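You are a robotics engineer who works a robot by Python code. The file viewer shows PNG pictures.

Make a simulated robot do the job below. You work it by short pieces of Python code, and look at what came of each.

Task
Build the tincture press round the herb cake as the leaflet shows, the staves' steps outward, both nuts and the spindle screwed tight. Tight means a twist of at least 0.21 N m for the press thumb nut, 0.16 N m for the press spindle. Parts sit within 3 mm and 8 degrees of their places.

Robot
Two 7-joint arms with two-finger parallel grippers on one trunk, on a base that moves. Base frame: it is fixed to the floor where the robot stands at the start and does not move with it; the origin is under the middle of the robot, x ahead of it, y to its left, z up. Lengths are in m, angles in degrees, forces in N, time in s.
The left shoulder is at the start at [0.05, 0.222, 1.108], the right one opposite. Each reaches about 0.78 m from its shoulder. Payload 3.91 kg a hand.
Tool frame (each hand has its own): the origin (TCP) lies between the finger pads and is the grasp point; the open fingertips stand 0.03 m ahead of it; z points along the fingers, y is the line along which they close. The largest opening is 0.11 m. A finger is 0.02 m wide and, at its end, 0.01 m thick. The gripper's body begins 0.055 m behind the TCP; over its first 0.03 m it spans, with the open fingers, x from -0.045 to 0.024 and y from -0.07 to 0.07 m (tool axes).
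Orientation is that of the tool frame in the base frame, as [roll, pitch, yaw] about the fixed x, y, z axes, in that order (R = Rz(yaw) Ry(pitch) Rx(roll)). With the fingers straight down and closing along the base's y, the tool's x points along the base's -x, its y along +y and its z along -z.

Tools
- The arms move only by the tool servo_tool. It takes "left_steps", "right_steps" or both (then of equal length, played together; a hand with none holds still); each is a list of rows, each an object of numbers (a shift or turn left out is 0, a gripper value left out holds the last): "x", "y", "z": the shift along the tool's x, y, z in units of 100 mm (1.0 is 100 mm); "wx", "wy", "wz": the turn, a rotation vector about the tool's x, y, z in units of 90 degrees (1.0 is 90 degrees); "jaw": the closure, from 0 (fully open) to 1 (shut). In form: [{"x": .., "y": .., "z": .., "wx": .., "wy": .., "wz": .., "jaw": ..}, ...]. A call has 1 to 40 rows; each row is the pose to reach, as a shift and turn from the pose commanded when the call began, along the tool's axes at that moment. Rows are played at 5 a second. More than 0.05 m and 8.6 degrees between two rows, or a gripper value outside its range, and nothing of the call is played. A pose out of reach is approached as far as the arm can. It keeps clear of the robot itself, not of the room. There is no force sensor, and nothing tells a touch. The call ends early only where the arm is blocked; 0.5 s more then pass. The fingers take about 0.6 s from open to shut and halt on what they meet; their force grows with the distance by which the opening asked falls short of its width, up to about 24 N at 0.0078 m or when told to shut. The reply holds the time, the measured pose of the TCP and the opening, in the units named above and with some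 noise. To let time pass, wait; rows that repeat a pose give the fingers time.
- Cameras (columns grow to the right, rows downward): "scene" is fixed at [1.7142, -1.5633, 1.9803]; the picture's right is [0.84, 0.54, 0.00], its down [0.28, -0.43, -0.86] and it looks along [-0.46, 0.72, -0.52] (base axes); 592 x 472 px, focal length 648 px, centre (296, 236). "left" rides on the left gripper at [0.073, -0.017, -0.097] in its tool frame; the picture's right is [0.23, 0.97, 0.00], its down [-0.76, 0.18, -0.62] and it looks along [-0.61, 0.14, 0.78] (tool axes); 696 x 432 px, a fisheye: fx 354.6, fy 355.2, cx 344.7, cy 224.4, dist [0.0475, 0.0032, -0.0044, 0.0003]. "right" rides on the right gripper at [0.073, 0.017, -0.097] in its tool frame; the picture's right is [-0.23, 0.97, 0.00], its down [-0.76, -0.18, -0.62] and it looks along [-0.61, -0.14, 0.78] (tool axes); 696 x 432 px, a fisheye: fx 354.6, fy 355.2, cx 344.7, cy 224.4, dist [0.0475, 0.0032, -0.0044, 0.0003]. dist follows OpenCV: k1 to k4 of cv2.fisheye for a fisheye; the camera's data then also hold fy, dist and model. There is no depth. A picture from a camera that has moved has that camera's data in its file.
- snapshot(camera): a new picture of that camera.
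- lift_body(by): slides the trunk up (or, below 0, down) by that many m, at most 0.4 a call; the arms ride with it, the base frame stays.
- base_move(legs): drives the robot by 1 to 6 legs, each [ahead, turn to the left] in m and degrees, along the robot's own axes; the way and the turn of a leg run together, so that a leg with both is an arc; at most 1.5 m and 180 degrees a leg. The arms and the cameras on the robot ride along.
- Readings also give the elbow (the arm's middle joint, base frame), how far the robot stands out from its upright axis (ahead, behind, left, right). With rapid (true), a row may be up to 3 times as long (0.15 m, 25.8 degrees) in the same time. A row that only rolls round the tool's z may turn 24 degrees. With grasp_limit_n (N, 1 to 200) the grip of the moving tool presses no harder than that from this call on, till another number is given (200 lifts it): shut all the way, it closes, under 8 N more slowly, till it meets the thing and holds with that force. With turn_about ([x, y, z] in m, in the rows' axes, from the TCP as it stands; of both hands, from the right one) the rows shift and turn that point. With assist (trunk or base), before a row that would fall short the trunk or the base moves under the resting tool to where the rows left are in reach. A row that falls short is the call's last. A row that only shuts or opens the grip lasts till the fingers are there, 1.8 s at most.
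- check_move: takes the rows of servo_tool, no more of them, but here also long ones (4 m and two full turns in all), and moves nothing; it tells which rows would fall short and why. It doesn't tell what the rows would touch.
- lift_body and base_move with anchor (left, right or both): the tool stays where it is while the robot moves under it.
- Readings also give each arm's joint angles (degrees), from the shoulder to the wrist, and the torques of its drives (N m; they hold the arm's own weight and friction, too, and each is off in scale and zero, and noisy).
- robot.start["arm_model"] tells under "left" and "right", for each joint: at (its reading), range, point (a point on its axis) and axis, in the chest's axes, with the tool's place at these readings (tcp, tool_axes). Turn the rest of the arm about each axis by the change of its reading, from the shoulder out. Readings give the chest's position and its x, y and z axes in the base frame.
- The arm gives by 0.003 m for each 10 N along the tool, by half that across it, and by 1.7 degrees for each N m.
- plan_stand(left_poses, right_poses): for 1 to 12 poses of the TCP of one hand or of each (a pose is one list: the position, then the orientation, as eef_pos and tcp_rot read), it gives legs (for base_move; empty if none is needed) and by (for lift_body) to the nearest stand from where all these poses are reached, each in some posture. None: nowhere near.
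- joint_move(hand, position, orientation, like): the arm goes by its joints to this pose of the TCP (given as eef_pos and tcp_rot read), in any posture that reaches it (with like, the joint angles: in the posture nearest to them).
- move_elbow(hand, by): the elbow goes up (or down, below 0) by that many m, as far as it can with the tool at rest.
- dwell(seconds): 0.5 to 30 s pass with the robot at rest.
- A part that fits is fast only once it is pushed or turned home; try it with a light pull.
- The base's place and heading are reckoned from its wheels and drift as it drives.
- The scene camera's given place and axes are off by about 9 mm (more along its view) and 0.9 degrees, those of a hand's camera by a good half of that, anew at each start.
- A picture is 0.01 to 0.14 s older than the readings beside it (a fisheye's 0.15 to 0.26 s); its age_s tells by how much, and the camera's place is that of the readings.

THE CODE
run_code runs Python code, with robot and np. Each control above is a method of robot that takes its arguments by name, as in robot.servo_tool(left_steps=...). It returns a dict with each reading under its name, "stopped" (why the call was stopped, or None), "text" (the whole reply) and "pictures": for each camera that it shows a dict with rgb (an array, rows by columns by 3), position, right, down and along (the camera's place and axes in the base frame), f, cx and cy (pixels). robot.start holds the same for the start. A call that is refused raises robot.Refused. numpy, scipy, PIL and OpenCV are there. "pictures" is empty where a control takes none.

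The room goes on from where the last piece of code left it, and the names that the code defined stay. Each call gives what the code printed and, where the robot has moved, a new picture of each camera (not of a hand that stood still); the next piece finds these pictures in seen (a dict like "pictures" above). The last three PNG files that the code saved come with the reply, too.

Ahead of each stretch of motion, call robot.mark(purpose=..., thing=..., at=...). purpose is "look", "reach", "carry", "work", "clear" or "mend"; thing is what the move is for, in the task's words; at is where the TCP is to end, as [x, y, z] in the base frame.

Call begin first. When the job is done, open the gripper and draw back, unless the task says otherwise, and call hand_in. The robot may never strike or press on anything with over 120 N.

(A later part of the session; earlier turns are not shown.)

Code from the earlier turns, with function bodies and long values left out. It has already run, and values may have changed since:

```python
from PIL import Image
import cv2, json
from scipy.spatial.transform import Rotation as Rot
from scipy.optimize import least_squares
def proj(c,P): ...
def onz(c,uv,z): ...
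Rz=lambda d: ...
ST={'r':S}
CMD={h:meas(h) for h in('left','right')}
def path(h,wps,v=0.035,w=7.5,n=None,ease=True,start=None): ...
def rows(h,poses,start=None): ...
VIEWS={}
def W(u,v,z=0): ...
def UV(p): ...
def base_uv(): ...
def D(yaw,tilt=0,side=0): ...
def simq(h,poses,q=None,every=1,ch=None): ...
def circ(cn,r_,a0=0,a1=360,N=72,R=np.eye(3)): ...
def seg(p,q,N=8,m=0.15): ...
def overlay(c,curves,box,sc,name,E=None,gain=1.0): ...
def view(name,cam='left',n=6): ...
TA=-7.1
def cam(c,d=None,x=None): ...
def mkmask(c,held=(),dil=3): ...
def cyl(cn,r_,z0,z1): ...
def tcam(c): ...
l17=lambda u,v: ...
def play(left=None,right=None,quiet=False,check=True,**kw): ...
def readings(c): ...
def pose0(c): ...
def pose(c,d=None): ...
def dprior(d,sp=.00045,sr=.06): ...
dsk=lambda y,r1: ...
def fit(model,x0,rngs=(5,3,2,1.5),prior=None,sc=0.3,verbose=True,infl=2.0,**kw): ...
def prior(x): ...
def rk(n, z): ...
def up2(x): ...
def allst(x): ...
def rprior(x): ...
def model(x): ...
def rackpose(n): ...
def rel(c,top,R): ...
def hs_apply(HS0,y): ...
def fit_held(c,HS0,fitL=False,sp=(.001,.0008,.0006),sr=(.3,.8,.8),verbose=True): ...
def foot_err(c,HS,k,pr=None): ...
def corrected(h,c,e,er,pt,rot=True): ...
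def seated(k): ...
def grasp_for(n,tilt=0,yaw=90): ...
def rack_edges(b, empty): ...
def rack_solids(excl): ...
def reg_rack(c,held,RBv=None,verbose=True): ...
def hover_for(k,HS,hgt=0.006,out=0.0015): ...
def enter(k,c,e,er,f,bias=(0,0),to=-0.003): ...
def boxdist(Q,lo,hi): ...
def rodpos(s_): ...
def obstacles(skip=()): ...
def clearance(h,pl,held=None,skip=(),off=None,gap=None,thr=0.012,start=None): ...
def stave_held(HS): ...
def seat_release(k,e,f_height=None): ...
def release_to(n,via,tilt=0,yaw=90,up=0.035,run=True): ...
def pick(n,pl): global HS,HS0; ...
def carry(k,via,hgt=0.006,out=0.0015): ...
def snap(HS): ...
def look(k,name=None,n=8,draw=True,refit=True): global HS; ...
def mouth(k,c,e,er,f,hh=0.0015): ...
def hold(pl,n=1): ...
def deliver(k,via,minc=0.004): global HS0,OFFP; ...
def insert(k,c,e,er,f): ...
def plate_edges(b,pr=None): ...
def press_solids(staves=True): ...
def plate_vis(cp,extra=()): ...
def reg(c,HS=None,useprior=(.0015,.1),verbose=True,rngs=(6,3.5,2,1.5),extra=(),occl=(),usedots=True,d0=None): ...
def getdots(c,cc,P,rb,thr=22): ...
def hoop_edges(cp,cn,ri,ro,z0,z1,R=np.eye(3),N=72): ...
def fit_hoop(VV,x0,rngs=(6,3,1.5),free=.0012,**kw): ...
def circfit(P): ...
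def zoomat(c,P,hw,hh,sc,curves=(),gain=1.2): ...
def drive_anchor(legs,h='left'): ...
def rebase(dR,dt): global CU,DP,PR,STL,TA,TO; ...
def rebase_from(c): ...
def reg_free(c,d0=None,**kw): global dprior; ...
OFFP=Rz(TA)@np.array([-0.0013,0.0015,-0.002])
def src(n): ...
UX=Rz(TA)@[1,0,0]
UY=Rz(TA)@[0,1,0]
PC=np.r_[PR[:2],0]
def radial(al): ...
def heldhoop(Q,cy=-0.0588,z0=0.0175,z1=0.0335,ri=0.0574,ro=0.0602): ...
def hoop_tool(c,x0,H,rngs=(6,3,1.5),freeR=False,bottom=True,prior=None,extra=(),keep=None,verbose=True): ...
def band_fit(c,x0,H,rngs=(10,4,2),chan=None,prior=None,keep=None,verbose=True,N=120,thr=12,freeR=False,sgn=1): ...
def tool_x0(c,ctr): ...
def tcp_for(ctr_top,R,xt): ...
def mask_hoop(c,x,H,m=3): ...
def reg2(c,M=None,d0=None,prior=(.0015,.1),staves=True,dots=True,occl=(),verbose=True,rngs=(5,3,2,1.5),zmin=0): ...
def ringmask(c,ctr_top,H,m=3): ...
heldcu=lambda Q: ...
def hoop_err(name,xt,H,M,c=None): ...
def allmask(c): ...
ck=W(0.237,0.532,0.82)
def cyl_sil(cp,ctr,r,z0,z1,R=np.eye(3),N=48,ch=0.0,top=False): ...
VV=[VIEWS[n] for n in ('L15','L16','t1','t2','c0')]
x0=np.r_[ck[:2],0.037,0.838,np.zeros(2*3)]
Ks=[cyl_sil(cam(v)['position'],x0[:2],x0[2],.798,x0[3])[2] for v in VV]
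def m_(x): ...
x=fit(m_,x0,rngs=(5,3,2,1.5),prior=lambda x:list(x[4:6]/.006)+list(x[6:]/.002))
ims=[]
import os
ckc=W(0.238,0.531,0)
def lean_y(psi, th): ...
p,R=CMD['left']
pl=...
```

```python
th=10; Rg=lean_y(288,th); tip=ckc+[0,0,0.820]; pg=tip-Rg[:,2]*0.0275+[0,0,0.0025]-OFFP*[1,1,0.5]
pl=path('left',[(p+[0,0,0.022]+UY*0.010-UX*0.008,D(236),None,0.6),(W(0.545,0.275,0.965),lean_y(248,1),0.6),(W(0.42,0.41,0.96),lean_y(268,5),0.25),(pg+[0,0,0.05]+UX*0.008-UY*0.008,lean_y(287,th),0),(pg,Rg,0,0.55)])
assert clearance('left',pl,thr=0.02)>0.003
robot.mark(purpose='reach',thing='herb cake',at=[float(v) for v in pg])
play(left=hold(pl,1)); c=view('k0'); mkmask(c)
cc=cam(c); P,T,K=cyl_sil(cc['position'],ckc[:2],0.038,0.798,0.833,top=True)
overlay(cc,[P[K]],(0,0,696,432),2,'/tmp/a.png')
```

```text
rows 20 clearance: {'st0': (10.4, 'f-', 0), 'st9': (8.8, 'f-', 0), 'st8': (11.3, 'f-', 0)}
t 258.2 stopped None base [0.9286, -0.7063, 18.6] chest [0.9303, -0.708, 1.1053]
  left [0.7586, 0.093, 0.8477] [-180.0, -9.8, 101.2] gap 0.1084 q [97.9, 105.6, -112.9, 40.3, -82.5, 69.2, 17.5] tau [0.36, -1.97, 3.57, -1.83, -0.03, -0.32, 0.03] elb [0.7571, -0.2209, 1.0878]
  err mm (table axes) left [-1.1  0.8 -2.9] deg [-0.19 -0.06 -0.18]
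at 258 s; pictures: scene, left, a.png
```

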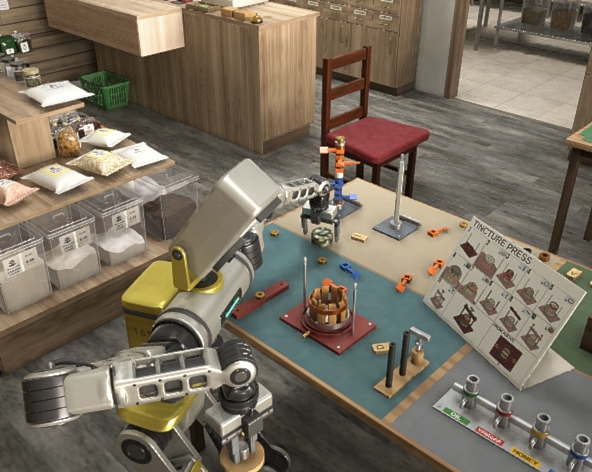

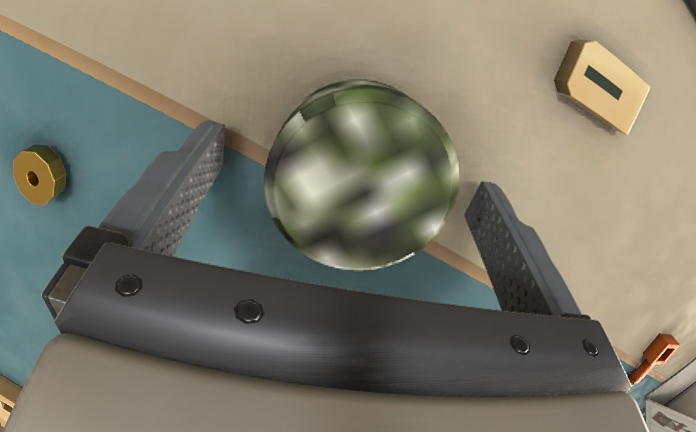

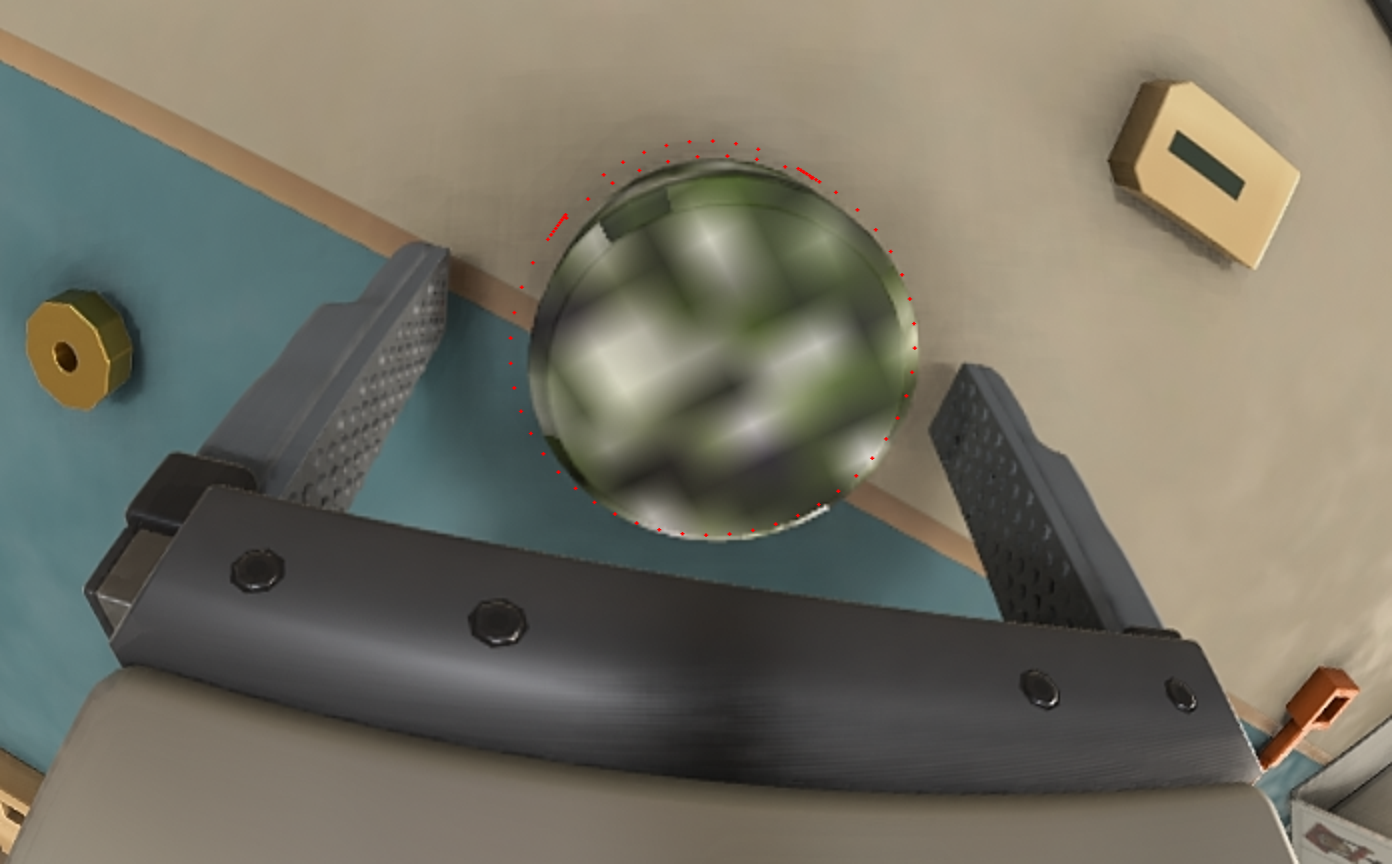

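```python
overlay(cc,[],(255,70,470,280),6,'/tmp/b.png',gain=1.2)
def m_(x):
    P,T=circ([x[0],x[1],0.833],x[2],N=72); k=((P[:,:2]-x[:2])@(cc['position'][:2]-x[:2]))/x[2]/np.linalg.norm(cc['position'][:2]-x[:2])<0.3 if 'kk' not in m_.__dict__ else m_.kk; m_.kk=k
    return [(cam(c),P[k],T[k])]
p,R=pose(c)
x=fit(m_,[*(ckc+R[:,1]*0.002-R[:,0]*0.002)[:2],0.037],rngs=(5,3,1.5)); print(UV(np.r_[x[:2],0]),x[2],'in tool',(np.r_[x[:2],0.825]-p)@R)
overlay(cc,[circ([x[0],x[1],0.833],x[2],N=72)[0],circ([x[0],x[1],0.803],x[2],N=72)[0],circ([x[0],x[1],0.838],x[2]-0.0055,N=72)[0]],(255,70,470,280),6,'/tmp/a.png',gain=1.2)
```

```text
n 40 med res 0.143 inl 0.9
[[0.2411 0.5299 0.    ]] 0.036903975662569505 in tool [0.0003 0.0026 0.0229]
at 258 s; pictures: b.png, a.png
```

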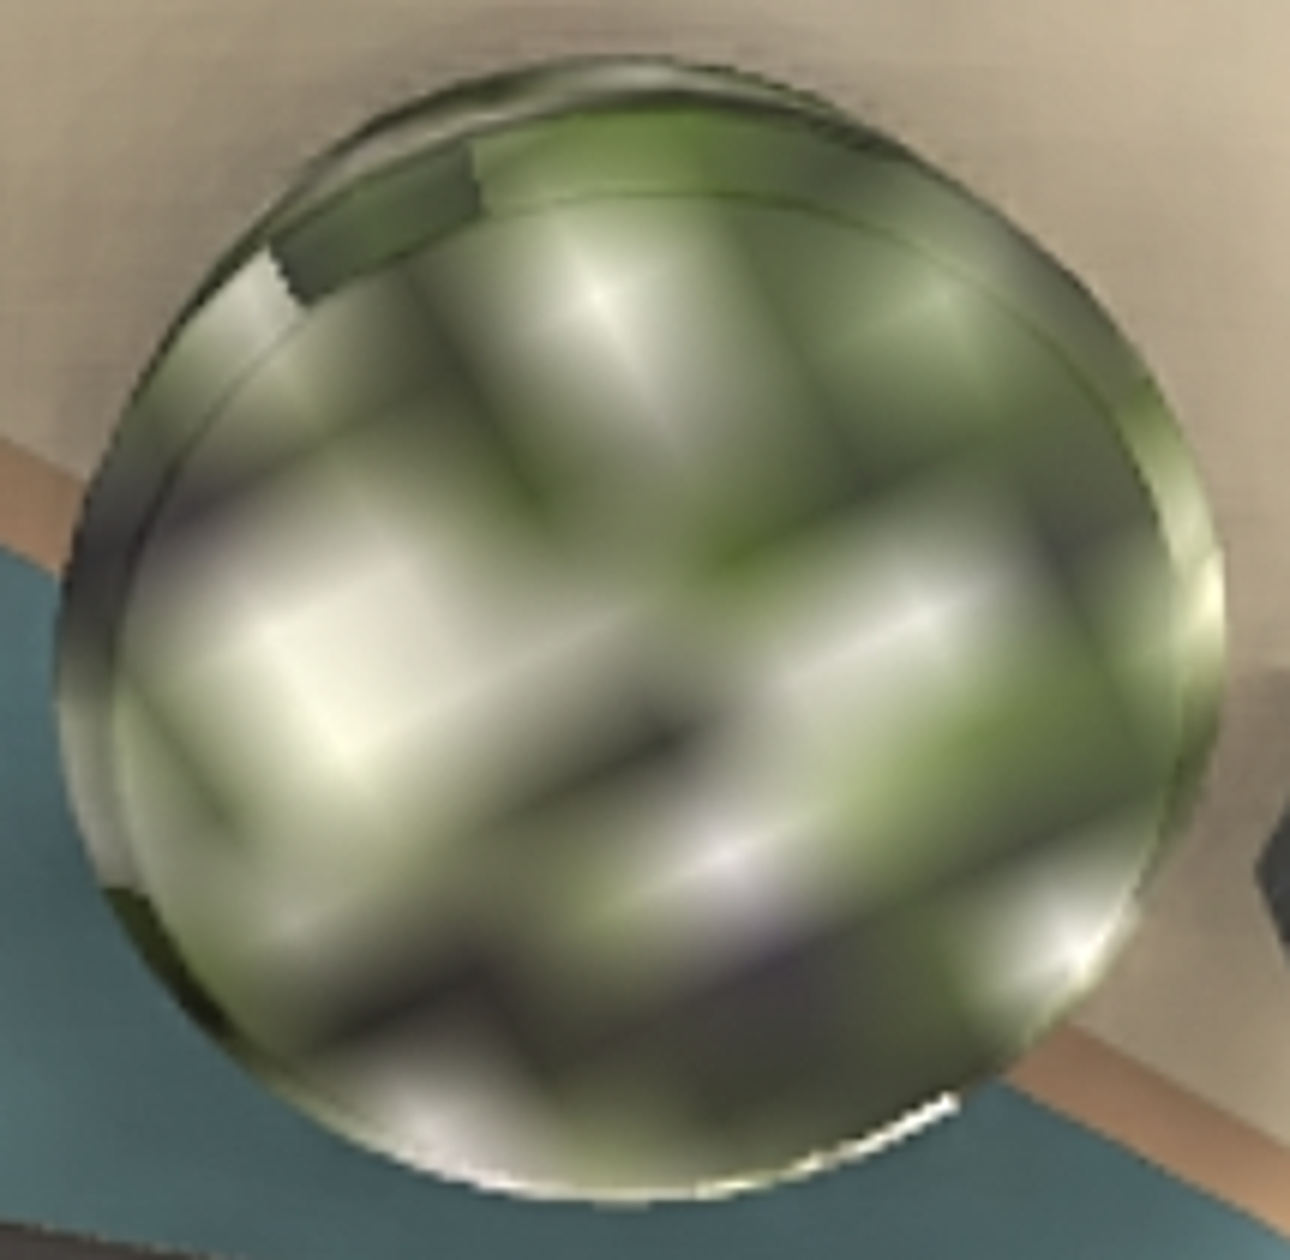

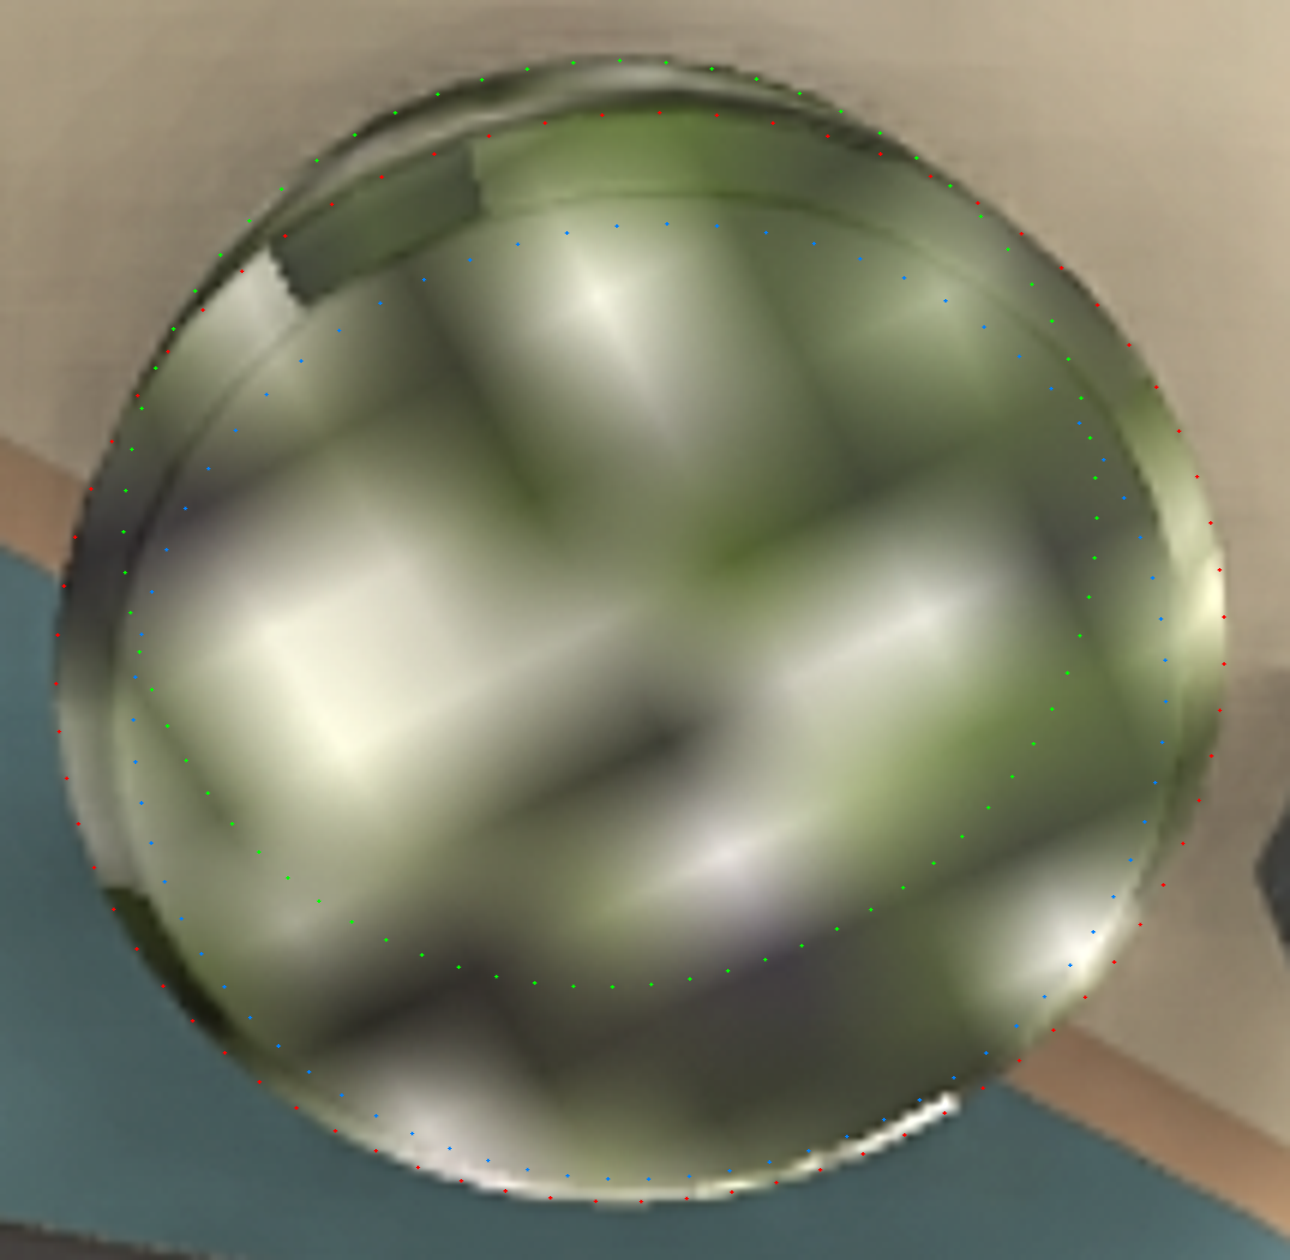

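```python
p,R=CMD['left']; pg=p+R@np.array([0.0003,0.0026,0.0])
play(left=[(pg,R,0.15),(pg,R,1.0),(pg,R,1.0),(pg,R,1.0)],grasp_limit_n=14)
c=view('k1'); mkmask(c)
def cake_tool(c,x0,verbose=True):
    """upper chamfer circle (R=.037) in tool frame: centre xyz, with axis tilt about y given"""
    ct=tcam(c); ct['mask']=c['mask']
    def pts(x):
        Rr=Rot.from_rotvec(np.radians([0,x[3],0])).as_matrix(); P,T=circ([0,0,0],0.037,N=90); P2,_=circ([0,0,0.030],0.037,N=90)
        return np.vstack([P,P2])@Rr.T+x[:3],np.vstack([T,T])@Rr.T,Rr
    P,T,Rr=pts(x0); cl=(ct['position']-x0[:3])@Rr; Q=((P-x0[:3])@Rr)[:,:2]/0.037; cs=(Q@cl[:2]-0.037)/np.linalg.norm(cl[:2])
    K=np.r_[cs[:90]<-0.15,cs[90:]>0.2]
    x=fit(lambda x:[(ct,pts(x)[0][K],pts(x)[1][K])],x0,rngs=(4,2,1.5),prior=lambda x:[(x[3]-x0[3])/1.5],verbose=verbose)
    cake_tool.P=pts(x)[0][K]; cake_tool.ct=ct
    if verbose: print('cake',np.round(x[:3]*1000,2),round(x[3],2),np.round(fit.sd*[1e3,1e3,1e3,1],2))
    return x
xk=cake_tool(c,np.r_[0.0014,0,0.015,-10.])
overlay(cake_tool.ct,[cake_tool.P],(200,50,520,300),4,'/tmp/a.png',gain=1.2)
```

```text
t 260.2 stopped None base [0.9286, -0.7063, 18.6] chest [0.9303, -0.708, 1.1053]
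  left [0.7617, 0.0949, 0.8483] [-180.0, -9.8, 101.2] gap 0.075 q [97.8, 105.3, -112.9, 40.5, -82.5, 69.1, 17.9] tau [0.14, -1.64, 3.7, -1.58, -0.1, -0.22, 0.06] elb [0.7573, -0.2181, 1.0878]
  err mm (table axes) left [-0.7  2.  -2.3] deg [-0.19 -0.06 -0.18]
n 51 med res 0.194 inl 0.8
cake [ 1.82 -0.2  12.19] -9.91 [0.21 0.12 0.21 0.67]
at 260 s; pictures: scene, left, a.png
```

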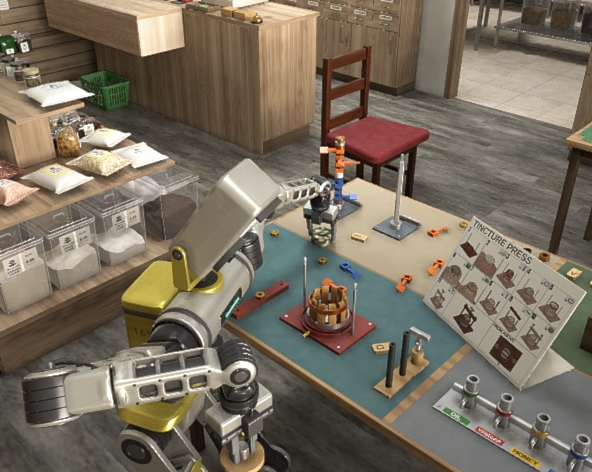

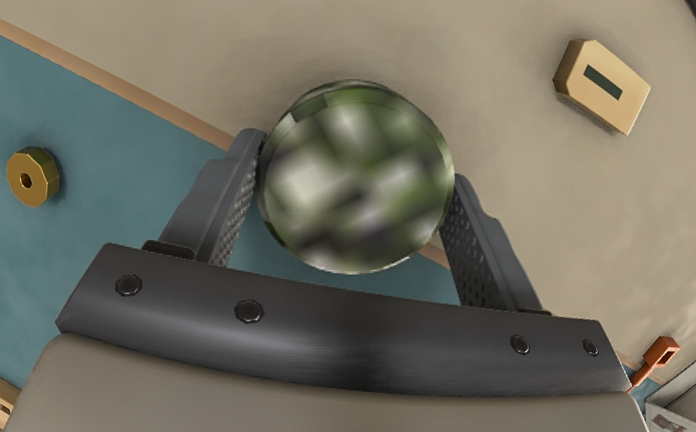

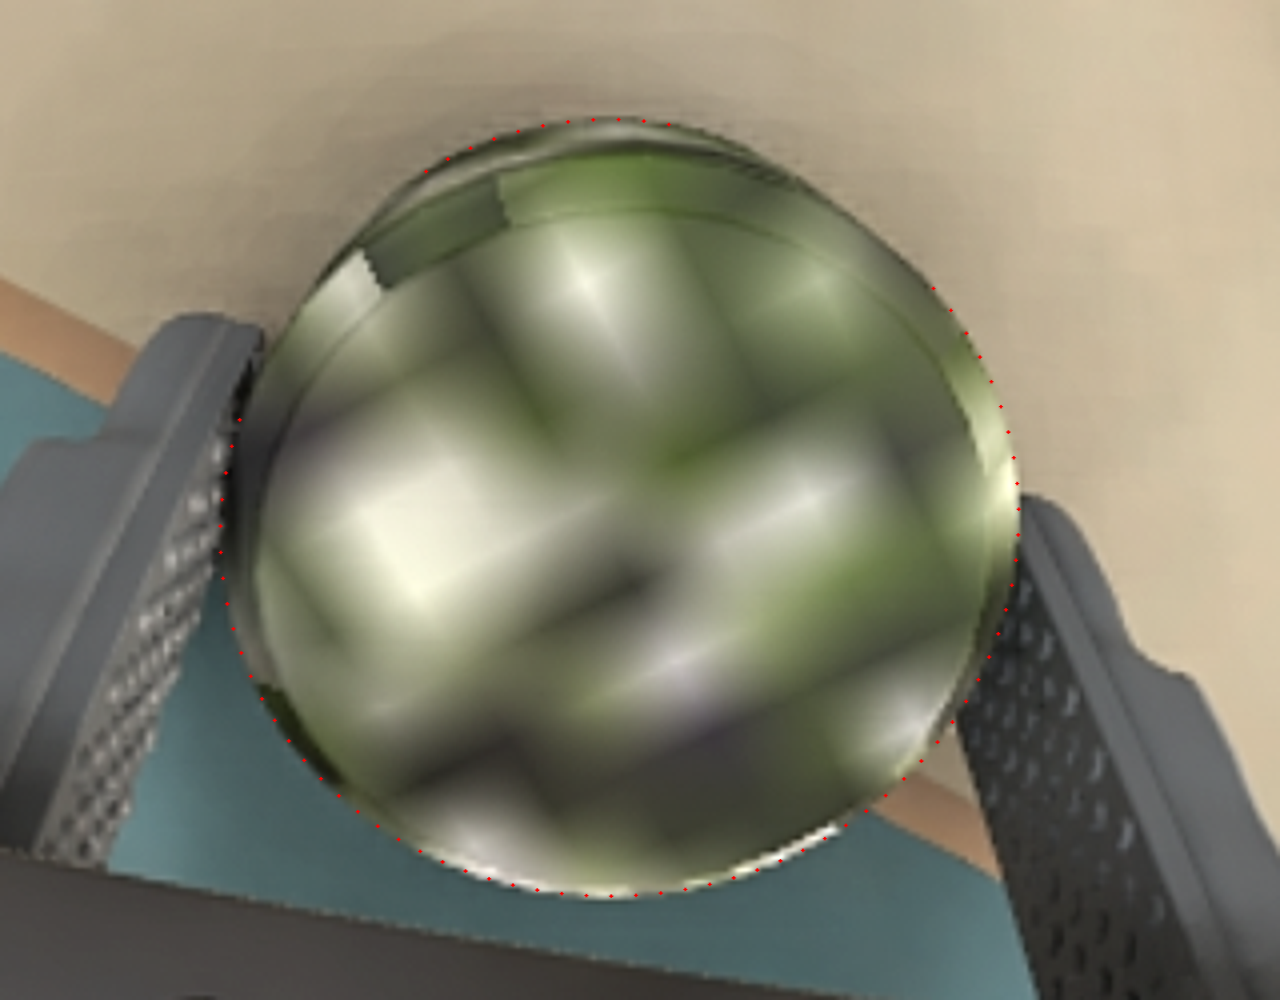

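```python
xk=np.array([-0.0001,0.0002,0.0151,-10.]); Rk=Rot.from_rotvec(np.radians([0,-10,0])).as_matrix()
def heldcake(Q):
    q=(Q-xk[:3])@Rk; return np.hypot(np.maximum(np.hypot(q[:,0],q[:,1])-.038,0),np.maximum(np.maximum(-.004-q[:,2],q[:,2]-.035),0)).min()
p,R=CMD['left']; Rf=lean_y(176,10); pre=tcp_for(PC+[0,0,0.9425],Rf,xk)
wps=[(p+[0,0,0.04]-UY*0.012+UX*0.008,lean_y(286,10),1,0.7),(W(0.38,0.44,0.945),lean_y(250,10),1),(tcp_for(W(0.535,0.31,0.958),lean_y(200,10),xk),lean_y(200,10),1),(tcp_for(PC+UY*0.012+[0,0,0.951],lean_y(179,10),xk),lean_y(179,10),1,0.8),(pre,Rf,1,0.4)]
pl=path('left',wps); simq('left',pl,every=3)
m=clearance('left',pl,held=heldcake,thr=0.03,gap=0.076); print(robot.check_move(left_steps=rows('left',pl))['text'])
```

```text
0 [  95.  107. -106.   43.  -86.   72.   19.] err 0.0 0.0 elbow uv [0.27 0.21 1.09]
3 [ 90. 116. -91.  65. -93.  80.  18.] err 0.0 0.0 elbow uv [0.24 0.18 1.11]
6 [ 89. 119. -85.  88. -92.  85.  15.] err 0.0 0.0 elbow uv [0.22 0.16 1.11]
9 [ 90. 118. -82. 102. -90.  88.  10.] err 0.0 0.0 elbow uv [0.23 0.17 1.11]
12 [ 91. 114. -80. 114. -86.  90.   4.] err 0.0 0.0 elbow uv [0.24 0.18 1.11]
15 [ 92. 115. -79. 129. -83.  91.  -1.] err 0.0 0.0 elbow uv [0.24 0.18 1.1 ]
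18 [ 93. 115. -80. 139. -81.  89.  -4.] err 0.0 0.0 elbow uv [0.24 0.18 1.1 ]
19 [ 92. 115. -81. 139. -81.  88.  -5.] err 0.0 0.0 elbow uv [0.24 0.18 1.1 ]
rows 20 clearance: {'st5': (9.7, 'held', 19), 'st0': (9.7, 'held', 19), 'st4': (9.7, 'held', 19), 'st3': (9.7, 'held', 19), 'st2': (9.7, 'held', 19), 'st1': (9.7, 'held', 19), 'st9': (9.7, 'held', 19), 'st8': (9.7, 'held', 19), 'st6': (9.7, 'held', 19), 'st7': (9.7, 'held', 19), 'copper': (25.0, 'held', 19)}
every row is in reach
at 260 s; pictures: scene
```

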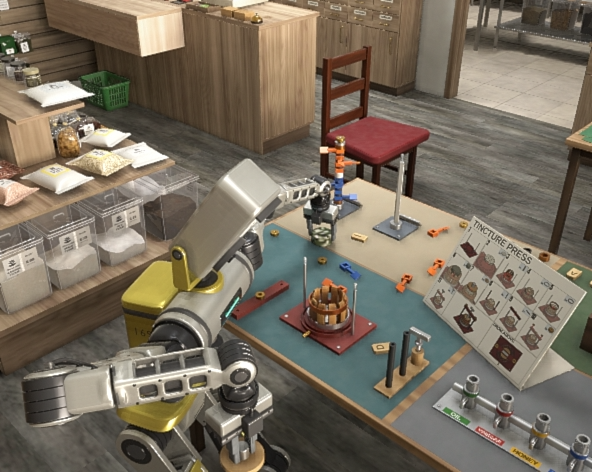

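```python
robot.mark(purpose='carry',thing='herb cake',at=[float(v) for v in pre])
play(left=hold(pl,2)); c=view('k2'); mkmask(c)
x=cake_tool(c,np.r_[0.0018,-0.0002,0.0122,-10.])
def cakemask(c):
    M=np.zeros((432,696),np.uint8); P=np.vstack([circ([0,0,z],0.038,N=36)[0] for z in(-.002,.035)])@Rk.T+xk[:3]
    cv2.fillConvexPoly(M,cv2.convexHull(np.round(proj(tcam(c),P)).astype(np.int32)),1); return cv2.dilate(M,np.ones((7,7),np.uint8))
def cake_err(c):
    out=[]
    for st in (False,True):
        reg2(c,allmask(c)|cakemask(c),staves=st,dots=False,prior=(.002,.2))
        p,R=pose(c); ax=-(R@Rk)[:,2]; mid=p+R@xk[:3]-ax*0.015
        print('cake mid rel. press mm',np.round((mid-PC)@Rz(TA)*1000,2),'axis tilt',np.round(np.degrees(ax@Rz(TA))[:2],2),'tcp z',round(p[2],4)); out.append(np.r_[mid-PC,ax,p[2]])
    return np.mean(out,0)
o=cake_err(c); overlay(cam(c),[reg2.P],(130,0,600,300),3,'/tmp/a.png',gain=1.3)
```

```text
t 264.7 stopped None base [0.9286, -0.7063, 18.6] chest [0.9303, -0.7079, 1.1053]
  left [1.0311, -0.2685, 0.9589] [179.8, -10.7, -10.5] gap 0.075 q [92.8, 116.3, -81.6, 139.7, -81.4, 87.4, -5.1] tau [1.73, 0.38, 4.58, -1.52, -0.01, -0.31, 0.05] elb [0.7129, -0.2507, 1.1019]
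  err mm (table axes) left [-1.2  0.7 -0.5] deg [-0.24 -0.68  0.08]
n 47 med res 0.234 inl 0.74
cake [ 1.78 -0.29 12.27] -9.87 [0.35 0.13 0.19 0.81]
n 96 med res 0.108 inl 0.91
reg d mm [-1.4   1.92  0.11] [ 0.05  0.09 -0.04] sd [0.43 0.47 0.37]
cake mid rel. press mm [ -0.95   1.12 929.13] axis tilt [-0.55  0.15] tcp z 0.959
n 201 med res 0.183 inl 0.84
reg d mm [-0.9   1.49 -0.32] [ 0.23  0.25 -0.  ] sd [0.12 0.16 0.32]
cake mid rel. press mm [ -0.54   0.78 928.69] axis tilt [-0.39 -0.03] tcp z 0.9586
at 265 s; pictures: scene, left, a.png
```

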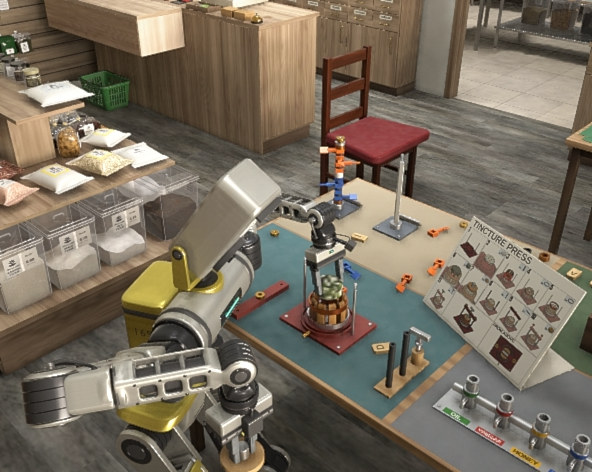

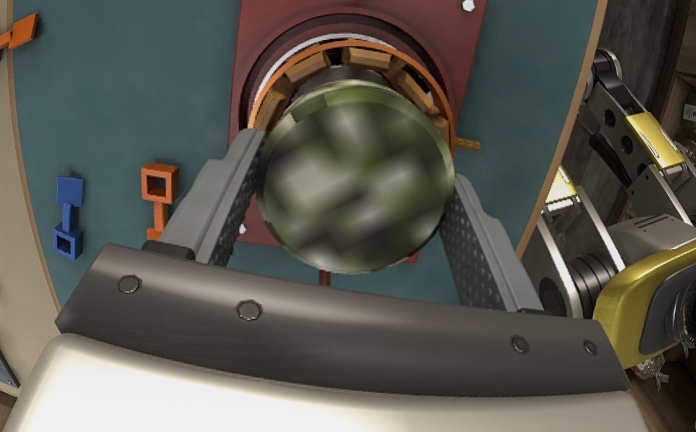

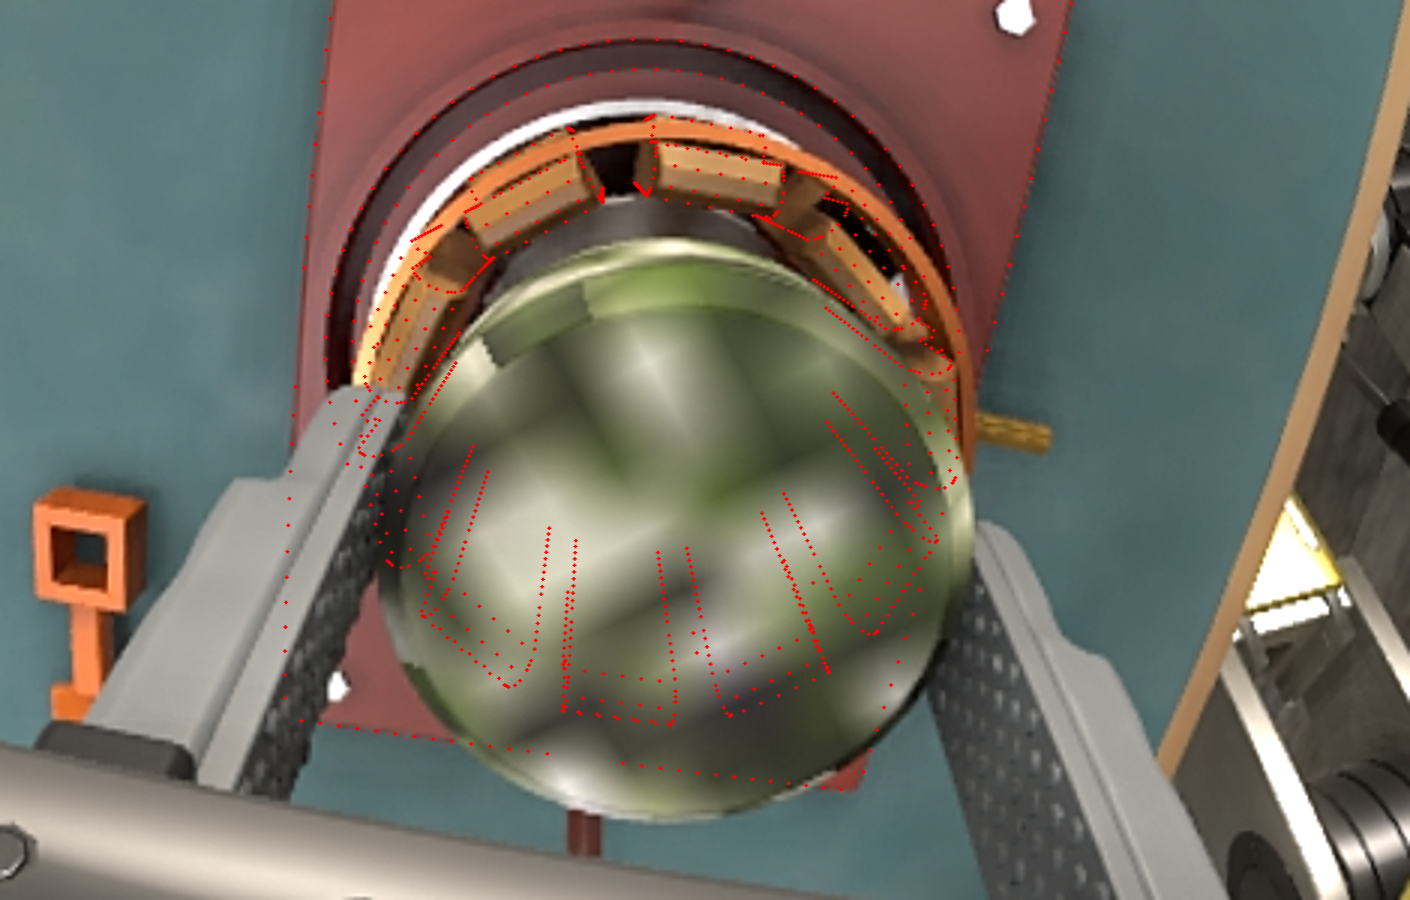

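```python
p,R=CMD['left']; pn=p+Rz(TA)@np.array([0.0005,-0.0009,0])-[0,0,o[-1]-0.9328]
pl=path('left',[(pn+[0,0,.014],R,1,0.3),(pn,R,1,0.25)]); print(len(pl)); clearance('left',pl,held=heldcake,thr=0.012,gap=0.076)
play(left=hold(pl,2)); c=view('k3'); o=cake_err(c)
assert np.linalg.norm(o[:2])<0.0015
robot.mark(purpose='clear',thing='herb cake',at=[float(v) for v in pn])
play(left=[(pn,R,0.12)]*3,grasp_limit_n=200); c=view('k4')
Image.fromarray(np.clip(c['f32']*1.2,0,255).astype(np.uint8)).resize((1392,864),Image.LANCZOS).save('/tmp/a.png')
```

```text
5
rows 5 clearance: {'st5': (4.4, 'held', 2), 'st0': (3.4, 'held', 2), 'st4': (4.9, 'held', 2), 'st3': (1.4, 'f-', 4), 'st2': (1.6, 'f-', 4), 'st1': (4.1, 'held', 2), 'st9': (3.0, 'held', 2), 'st8': (2.6, 'f+', 4), 'st6': (3.8, 'held', 2), 'st7': (0.4, 'f+', 4)}
t 266.5 stopped None base [0.9286, -0.7063, 18.6] chest [0.9303, -0.708, 1.1053]
  left [1.032, -0.2693, 0.9327] [-180.0, -10.2, -10.4] gap 0.075 q [90.0, 116.5, -86.2, 140.5, -86.2, 82.2, -4.9] tau [0.7, 0.08, 4.33, -0.73, -0.09, -0.21, 0.07] elb [0.7119, -0.2545, 1.1087]
  err mm (table axes) left [-0.7  0.9 -0.7] deg [-0.01 -0.2   0.22]
n 101 med res 0.105 inl 0.97
reg d mm [-1.21  1.84 -0.46] [-0.1  -0.17 -0.09] sd [0.29 0.34 0.22]
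cake mid rel. press mm [  0.45   0.16 902.59] axis tilt [-0.41  0.09] tcp z 0.9325
n 210 med res 0.176 inl 0.83
reg d mm [-1.39  1.95 -0.37] [-0.13 -0.25 -0.09] sd [0.08 0.12 0.17]
cake mid rel. press mm [  0.3    0.25 902.69] axis tilt [-0.49  0.13] tcp z 0.9326
t 267.5 stopped None base [0.9286, -0.7063, 18.6] chest [0.9302, -0.7081, 1.1053]
  left [1.0321, -0.2693, 0.933] [179.9, -10.3, -10.4] gap 0.0966 q [90.0, 116.4, -86.1, 140.3, -85.9, 82.3, -5.1] tau [0.52, 0.31, 3.48, -0.62, -0.07, -0.22, 0.03] elb [0.7119, -0.2545, 1.1087]
  err mm (table axes) left [-0.6  0.9 -0.4] deg [-0.12 -0.29  0.2 ]
at 268 s; pictures: scene, left, a.png
```

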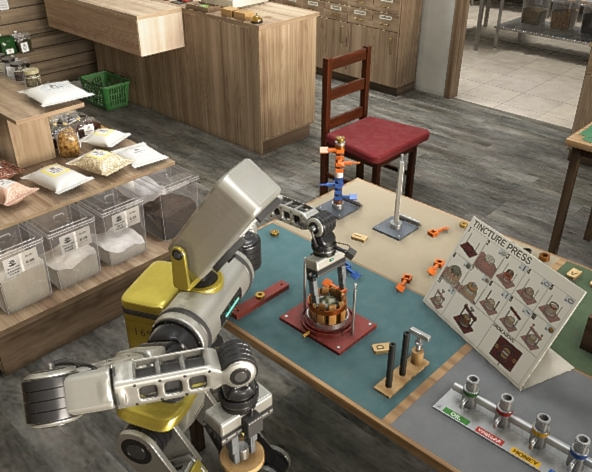

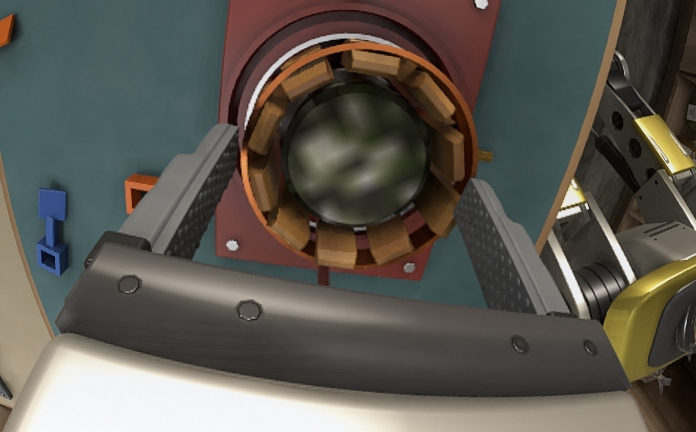

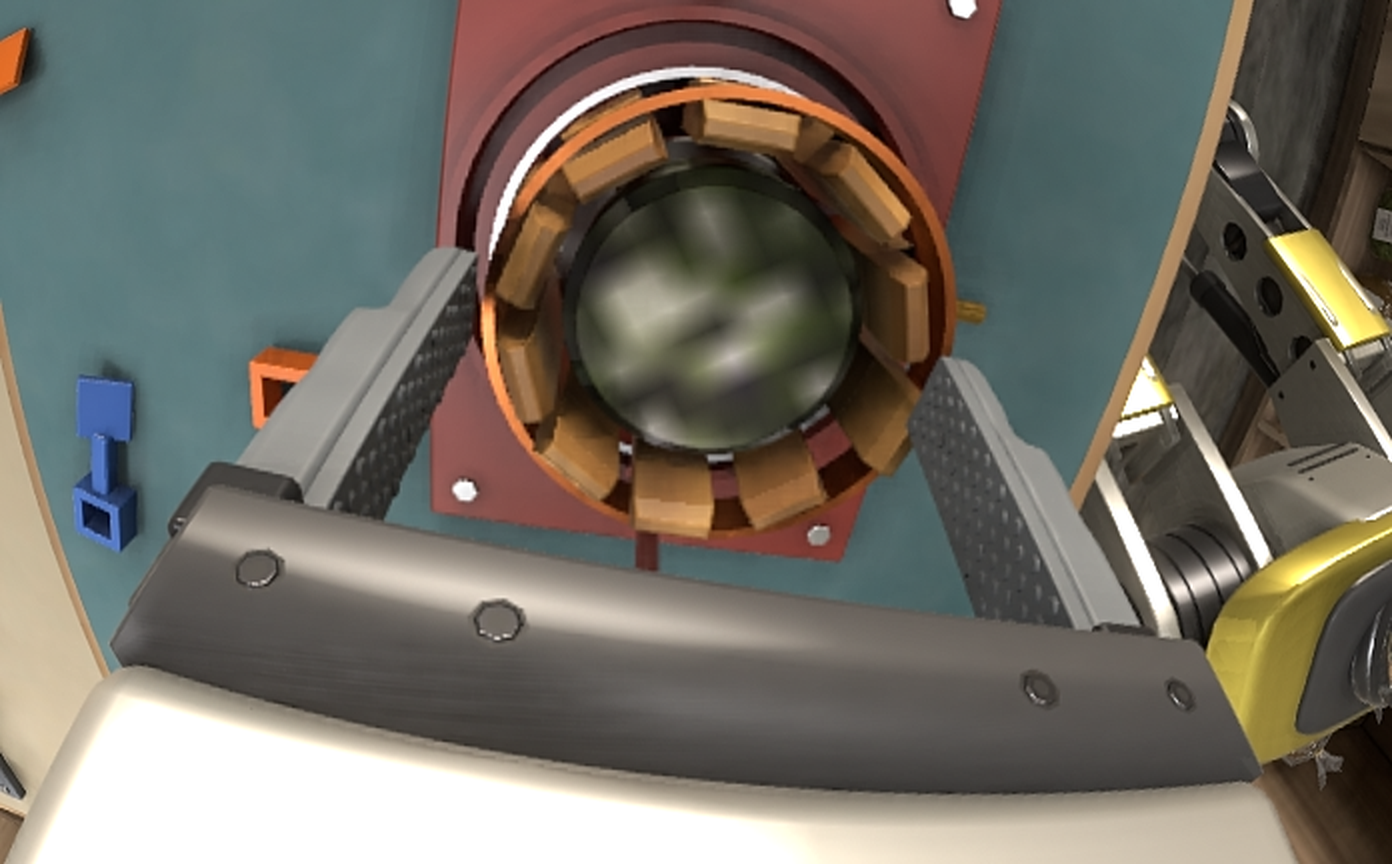

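```python
cakesol=cyl(PC,0.038,0.836,0.875)
reg2(c,allmask(c),staves=True,dots=False,prior=(.002,.2),occl=[cakesol]); mkmask(c); cc=cam(c)
def m_(x):
    P,T=circ([x[0],x[1],x[2]],0.038,N=72); P2,T2=circ([x[0],x[1],x[2]+0.004],0.034,N=72); return [(cc,P,T)]
x=fit(m_,[PC[0],PC[1],0.871],rngs=(3,2,1.5),minc=2) if False else fit(m_,[PC[0],PC[1],0.871],rngs=(3,2,1.5))
print((x-PC)@Rz(TA)*1000,fit.sd*1000)
overlay(cc,[m_(x)[0][1],circ([x[0],x[1],x[2]+0.004],0.034,N=72)[0]],(230,30,490,280),5,'/tmp/a.png',gain=2.0)
print(base_uv(), ST['r']['text'])
```

```text
n 228 med res 0.236 inl 0.77
reg d mm [-1.02  1.52 -0.02] [ 0.15  0.11 -0.08] sd [0.08 0.12 0.16]
n 38 med res 0.498 inl 0.58
[  1.1671  -0.2866 875.5067] [0.1413 0.1291 0.3679]
[ 0.5007 -0.2486 25.2202] time: 267.5
left_eef_pos: [1.0321, -0.2693, 0.933]
left_tcp_rot: [179.9, -10.3, -10.4]
left_finger_gap: 0.0966
left_joint angles: [90.0, 116.4, -86.1, 140.3, -85.9, 82.3, -5.1]
left_joint torques: [0.52, 0.31, 3.48, -0.62, -0.07, -0.22, 0.03]
left_elbow: [0.7119, -0.2545, 1.1087]
right_eef_pos: [1.2907, -0.9346, 1.0782]
right_tcp_rot: [179.7, -0.1, 168.5]
right_finger_gap: 0.025
right_joint angles: [18.6, 120.2, 3.9, 127.8, -52.6, 90.0, -116.1]
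right_joint torques: [3.29, 7.34, 4.24, -3.3, 0.04, 0.02, 0.0]
right_elbow: [1.1047, -1.1515, 1.2567]
left joints allow a turn about the tool's z of: [160.0, -170.0]
trunk travel left (down, up): [-0.348, 0.134]
robot x, y, heading: [0.9286, -0.7063, 18.6]
stands out: [0.318, 0.293, 0.557, 0.554]
chest position: [0.9302, -0.7081, 1.1053]
chest axes: [[0.948, 0.3182, 0.0], [-0.3182, 0.948, 0.0002], [0.0, -0.0002, 1.0]]
at 268 s; pictures: a.png
```

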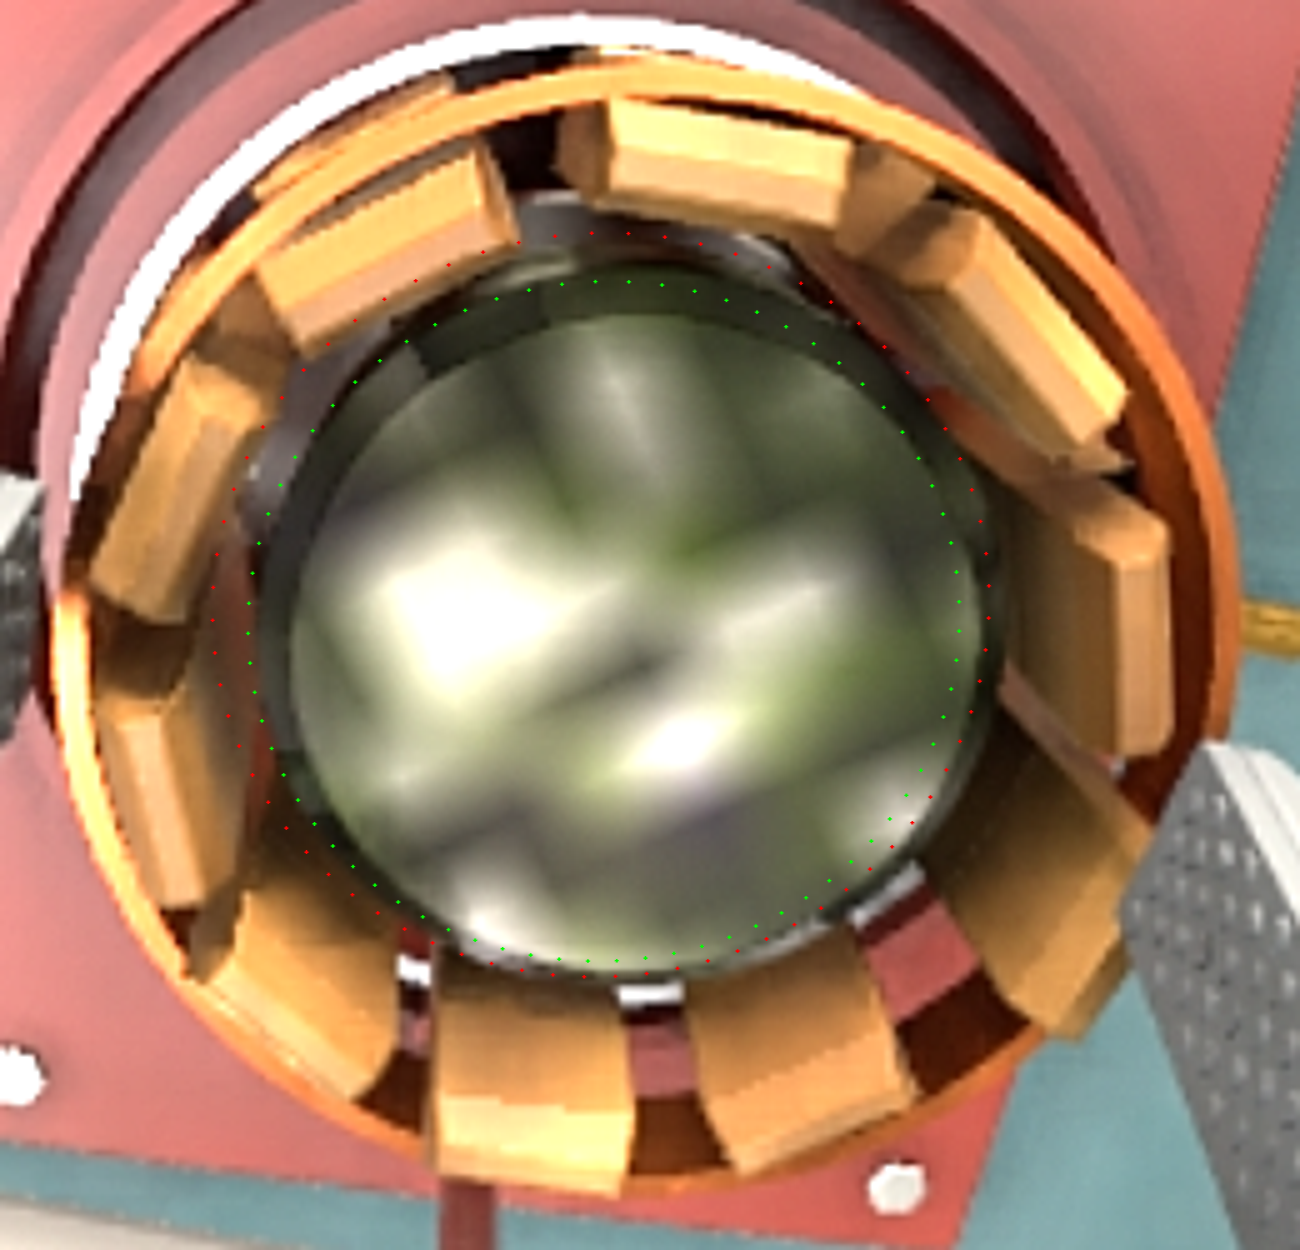

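```python
pts=np.array([(291,630),(328,472),(430,372),(550,324),(660,316),(800,360),(920,468),(976,600),(976,700),(750,947),(620,966),(470,937),(350,820),(300,710)])/5+[230,30]-0.4
def f_(x):
    Q=np.array([onz(cc,q,x[2]) for q in pts]).reshape(-1,3); return np.r_[(np.linalg.norm(Q[:,:2]-x[:2],axis=1)-x[3])/0.0003,(x[2]-.875)/.001]
x=least_squares(f_,[PC[0],PC[1],.875,.034],x_scale=1e-3).x; print((x[:3]-PC)@Rz(TA)*1000,x[3])
def m_(x):
    P,T=circ([x[0],x[1],x[2]],x[3],N=72); return [(cc,P,T)]
x=fit(m_,x,rngs=(1.5,1.2),prior=lambda x:[(x[2]-.875)/.001]); print((x[:3]-PC)@Rz(TA)*1000,x[3])
overlay(cc,[m_(x)[0][1],circ([x[0],x[1],x[2]-0.004],0.038,N=72)[0]],(230,30,490,280),5,'/tmp/a.png',gain=2.0)
```

```text
[ -1.3477  -3.6453 875.2896] 0.033849226312660505
n 72 med res 0.168 inl 0.94
[ -1.9399  -4.2511 875.    ] 0.03392913831742276
at 268 s; pictures: a.png
```

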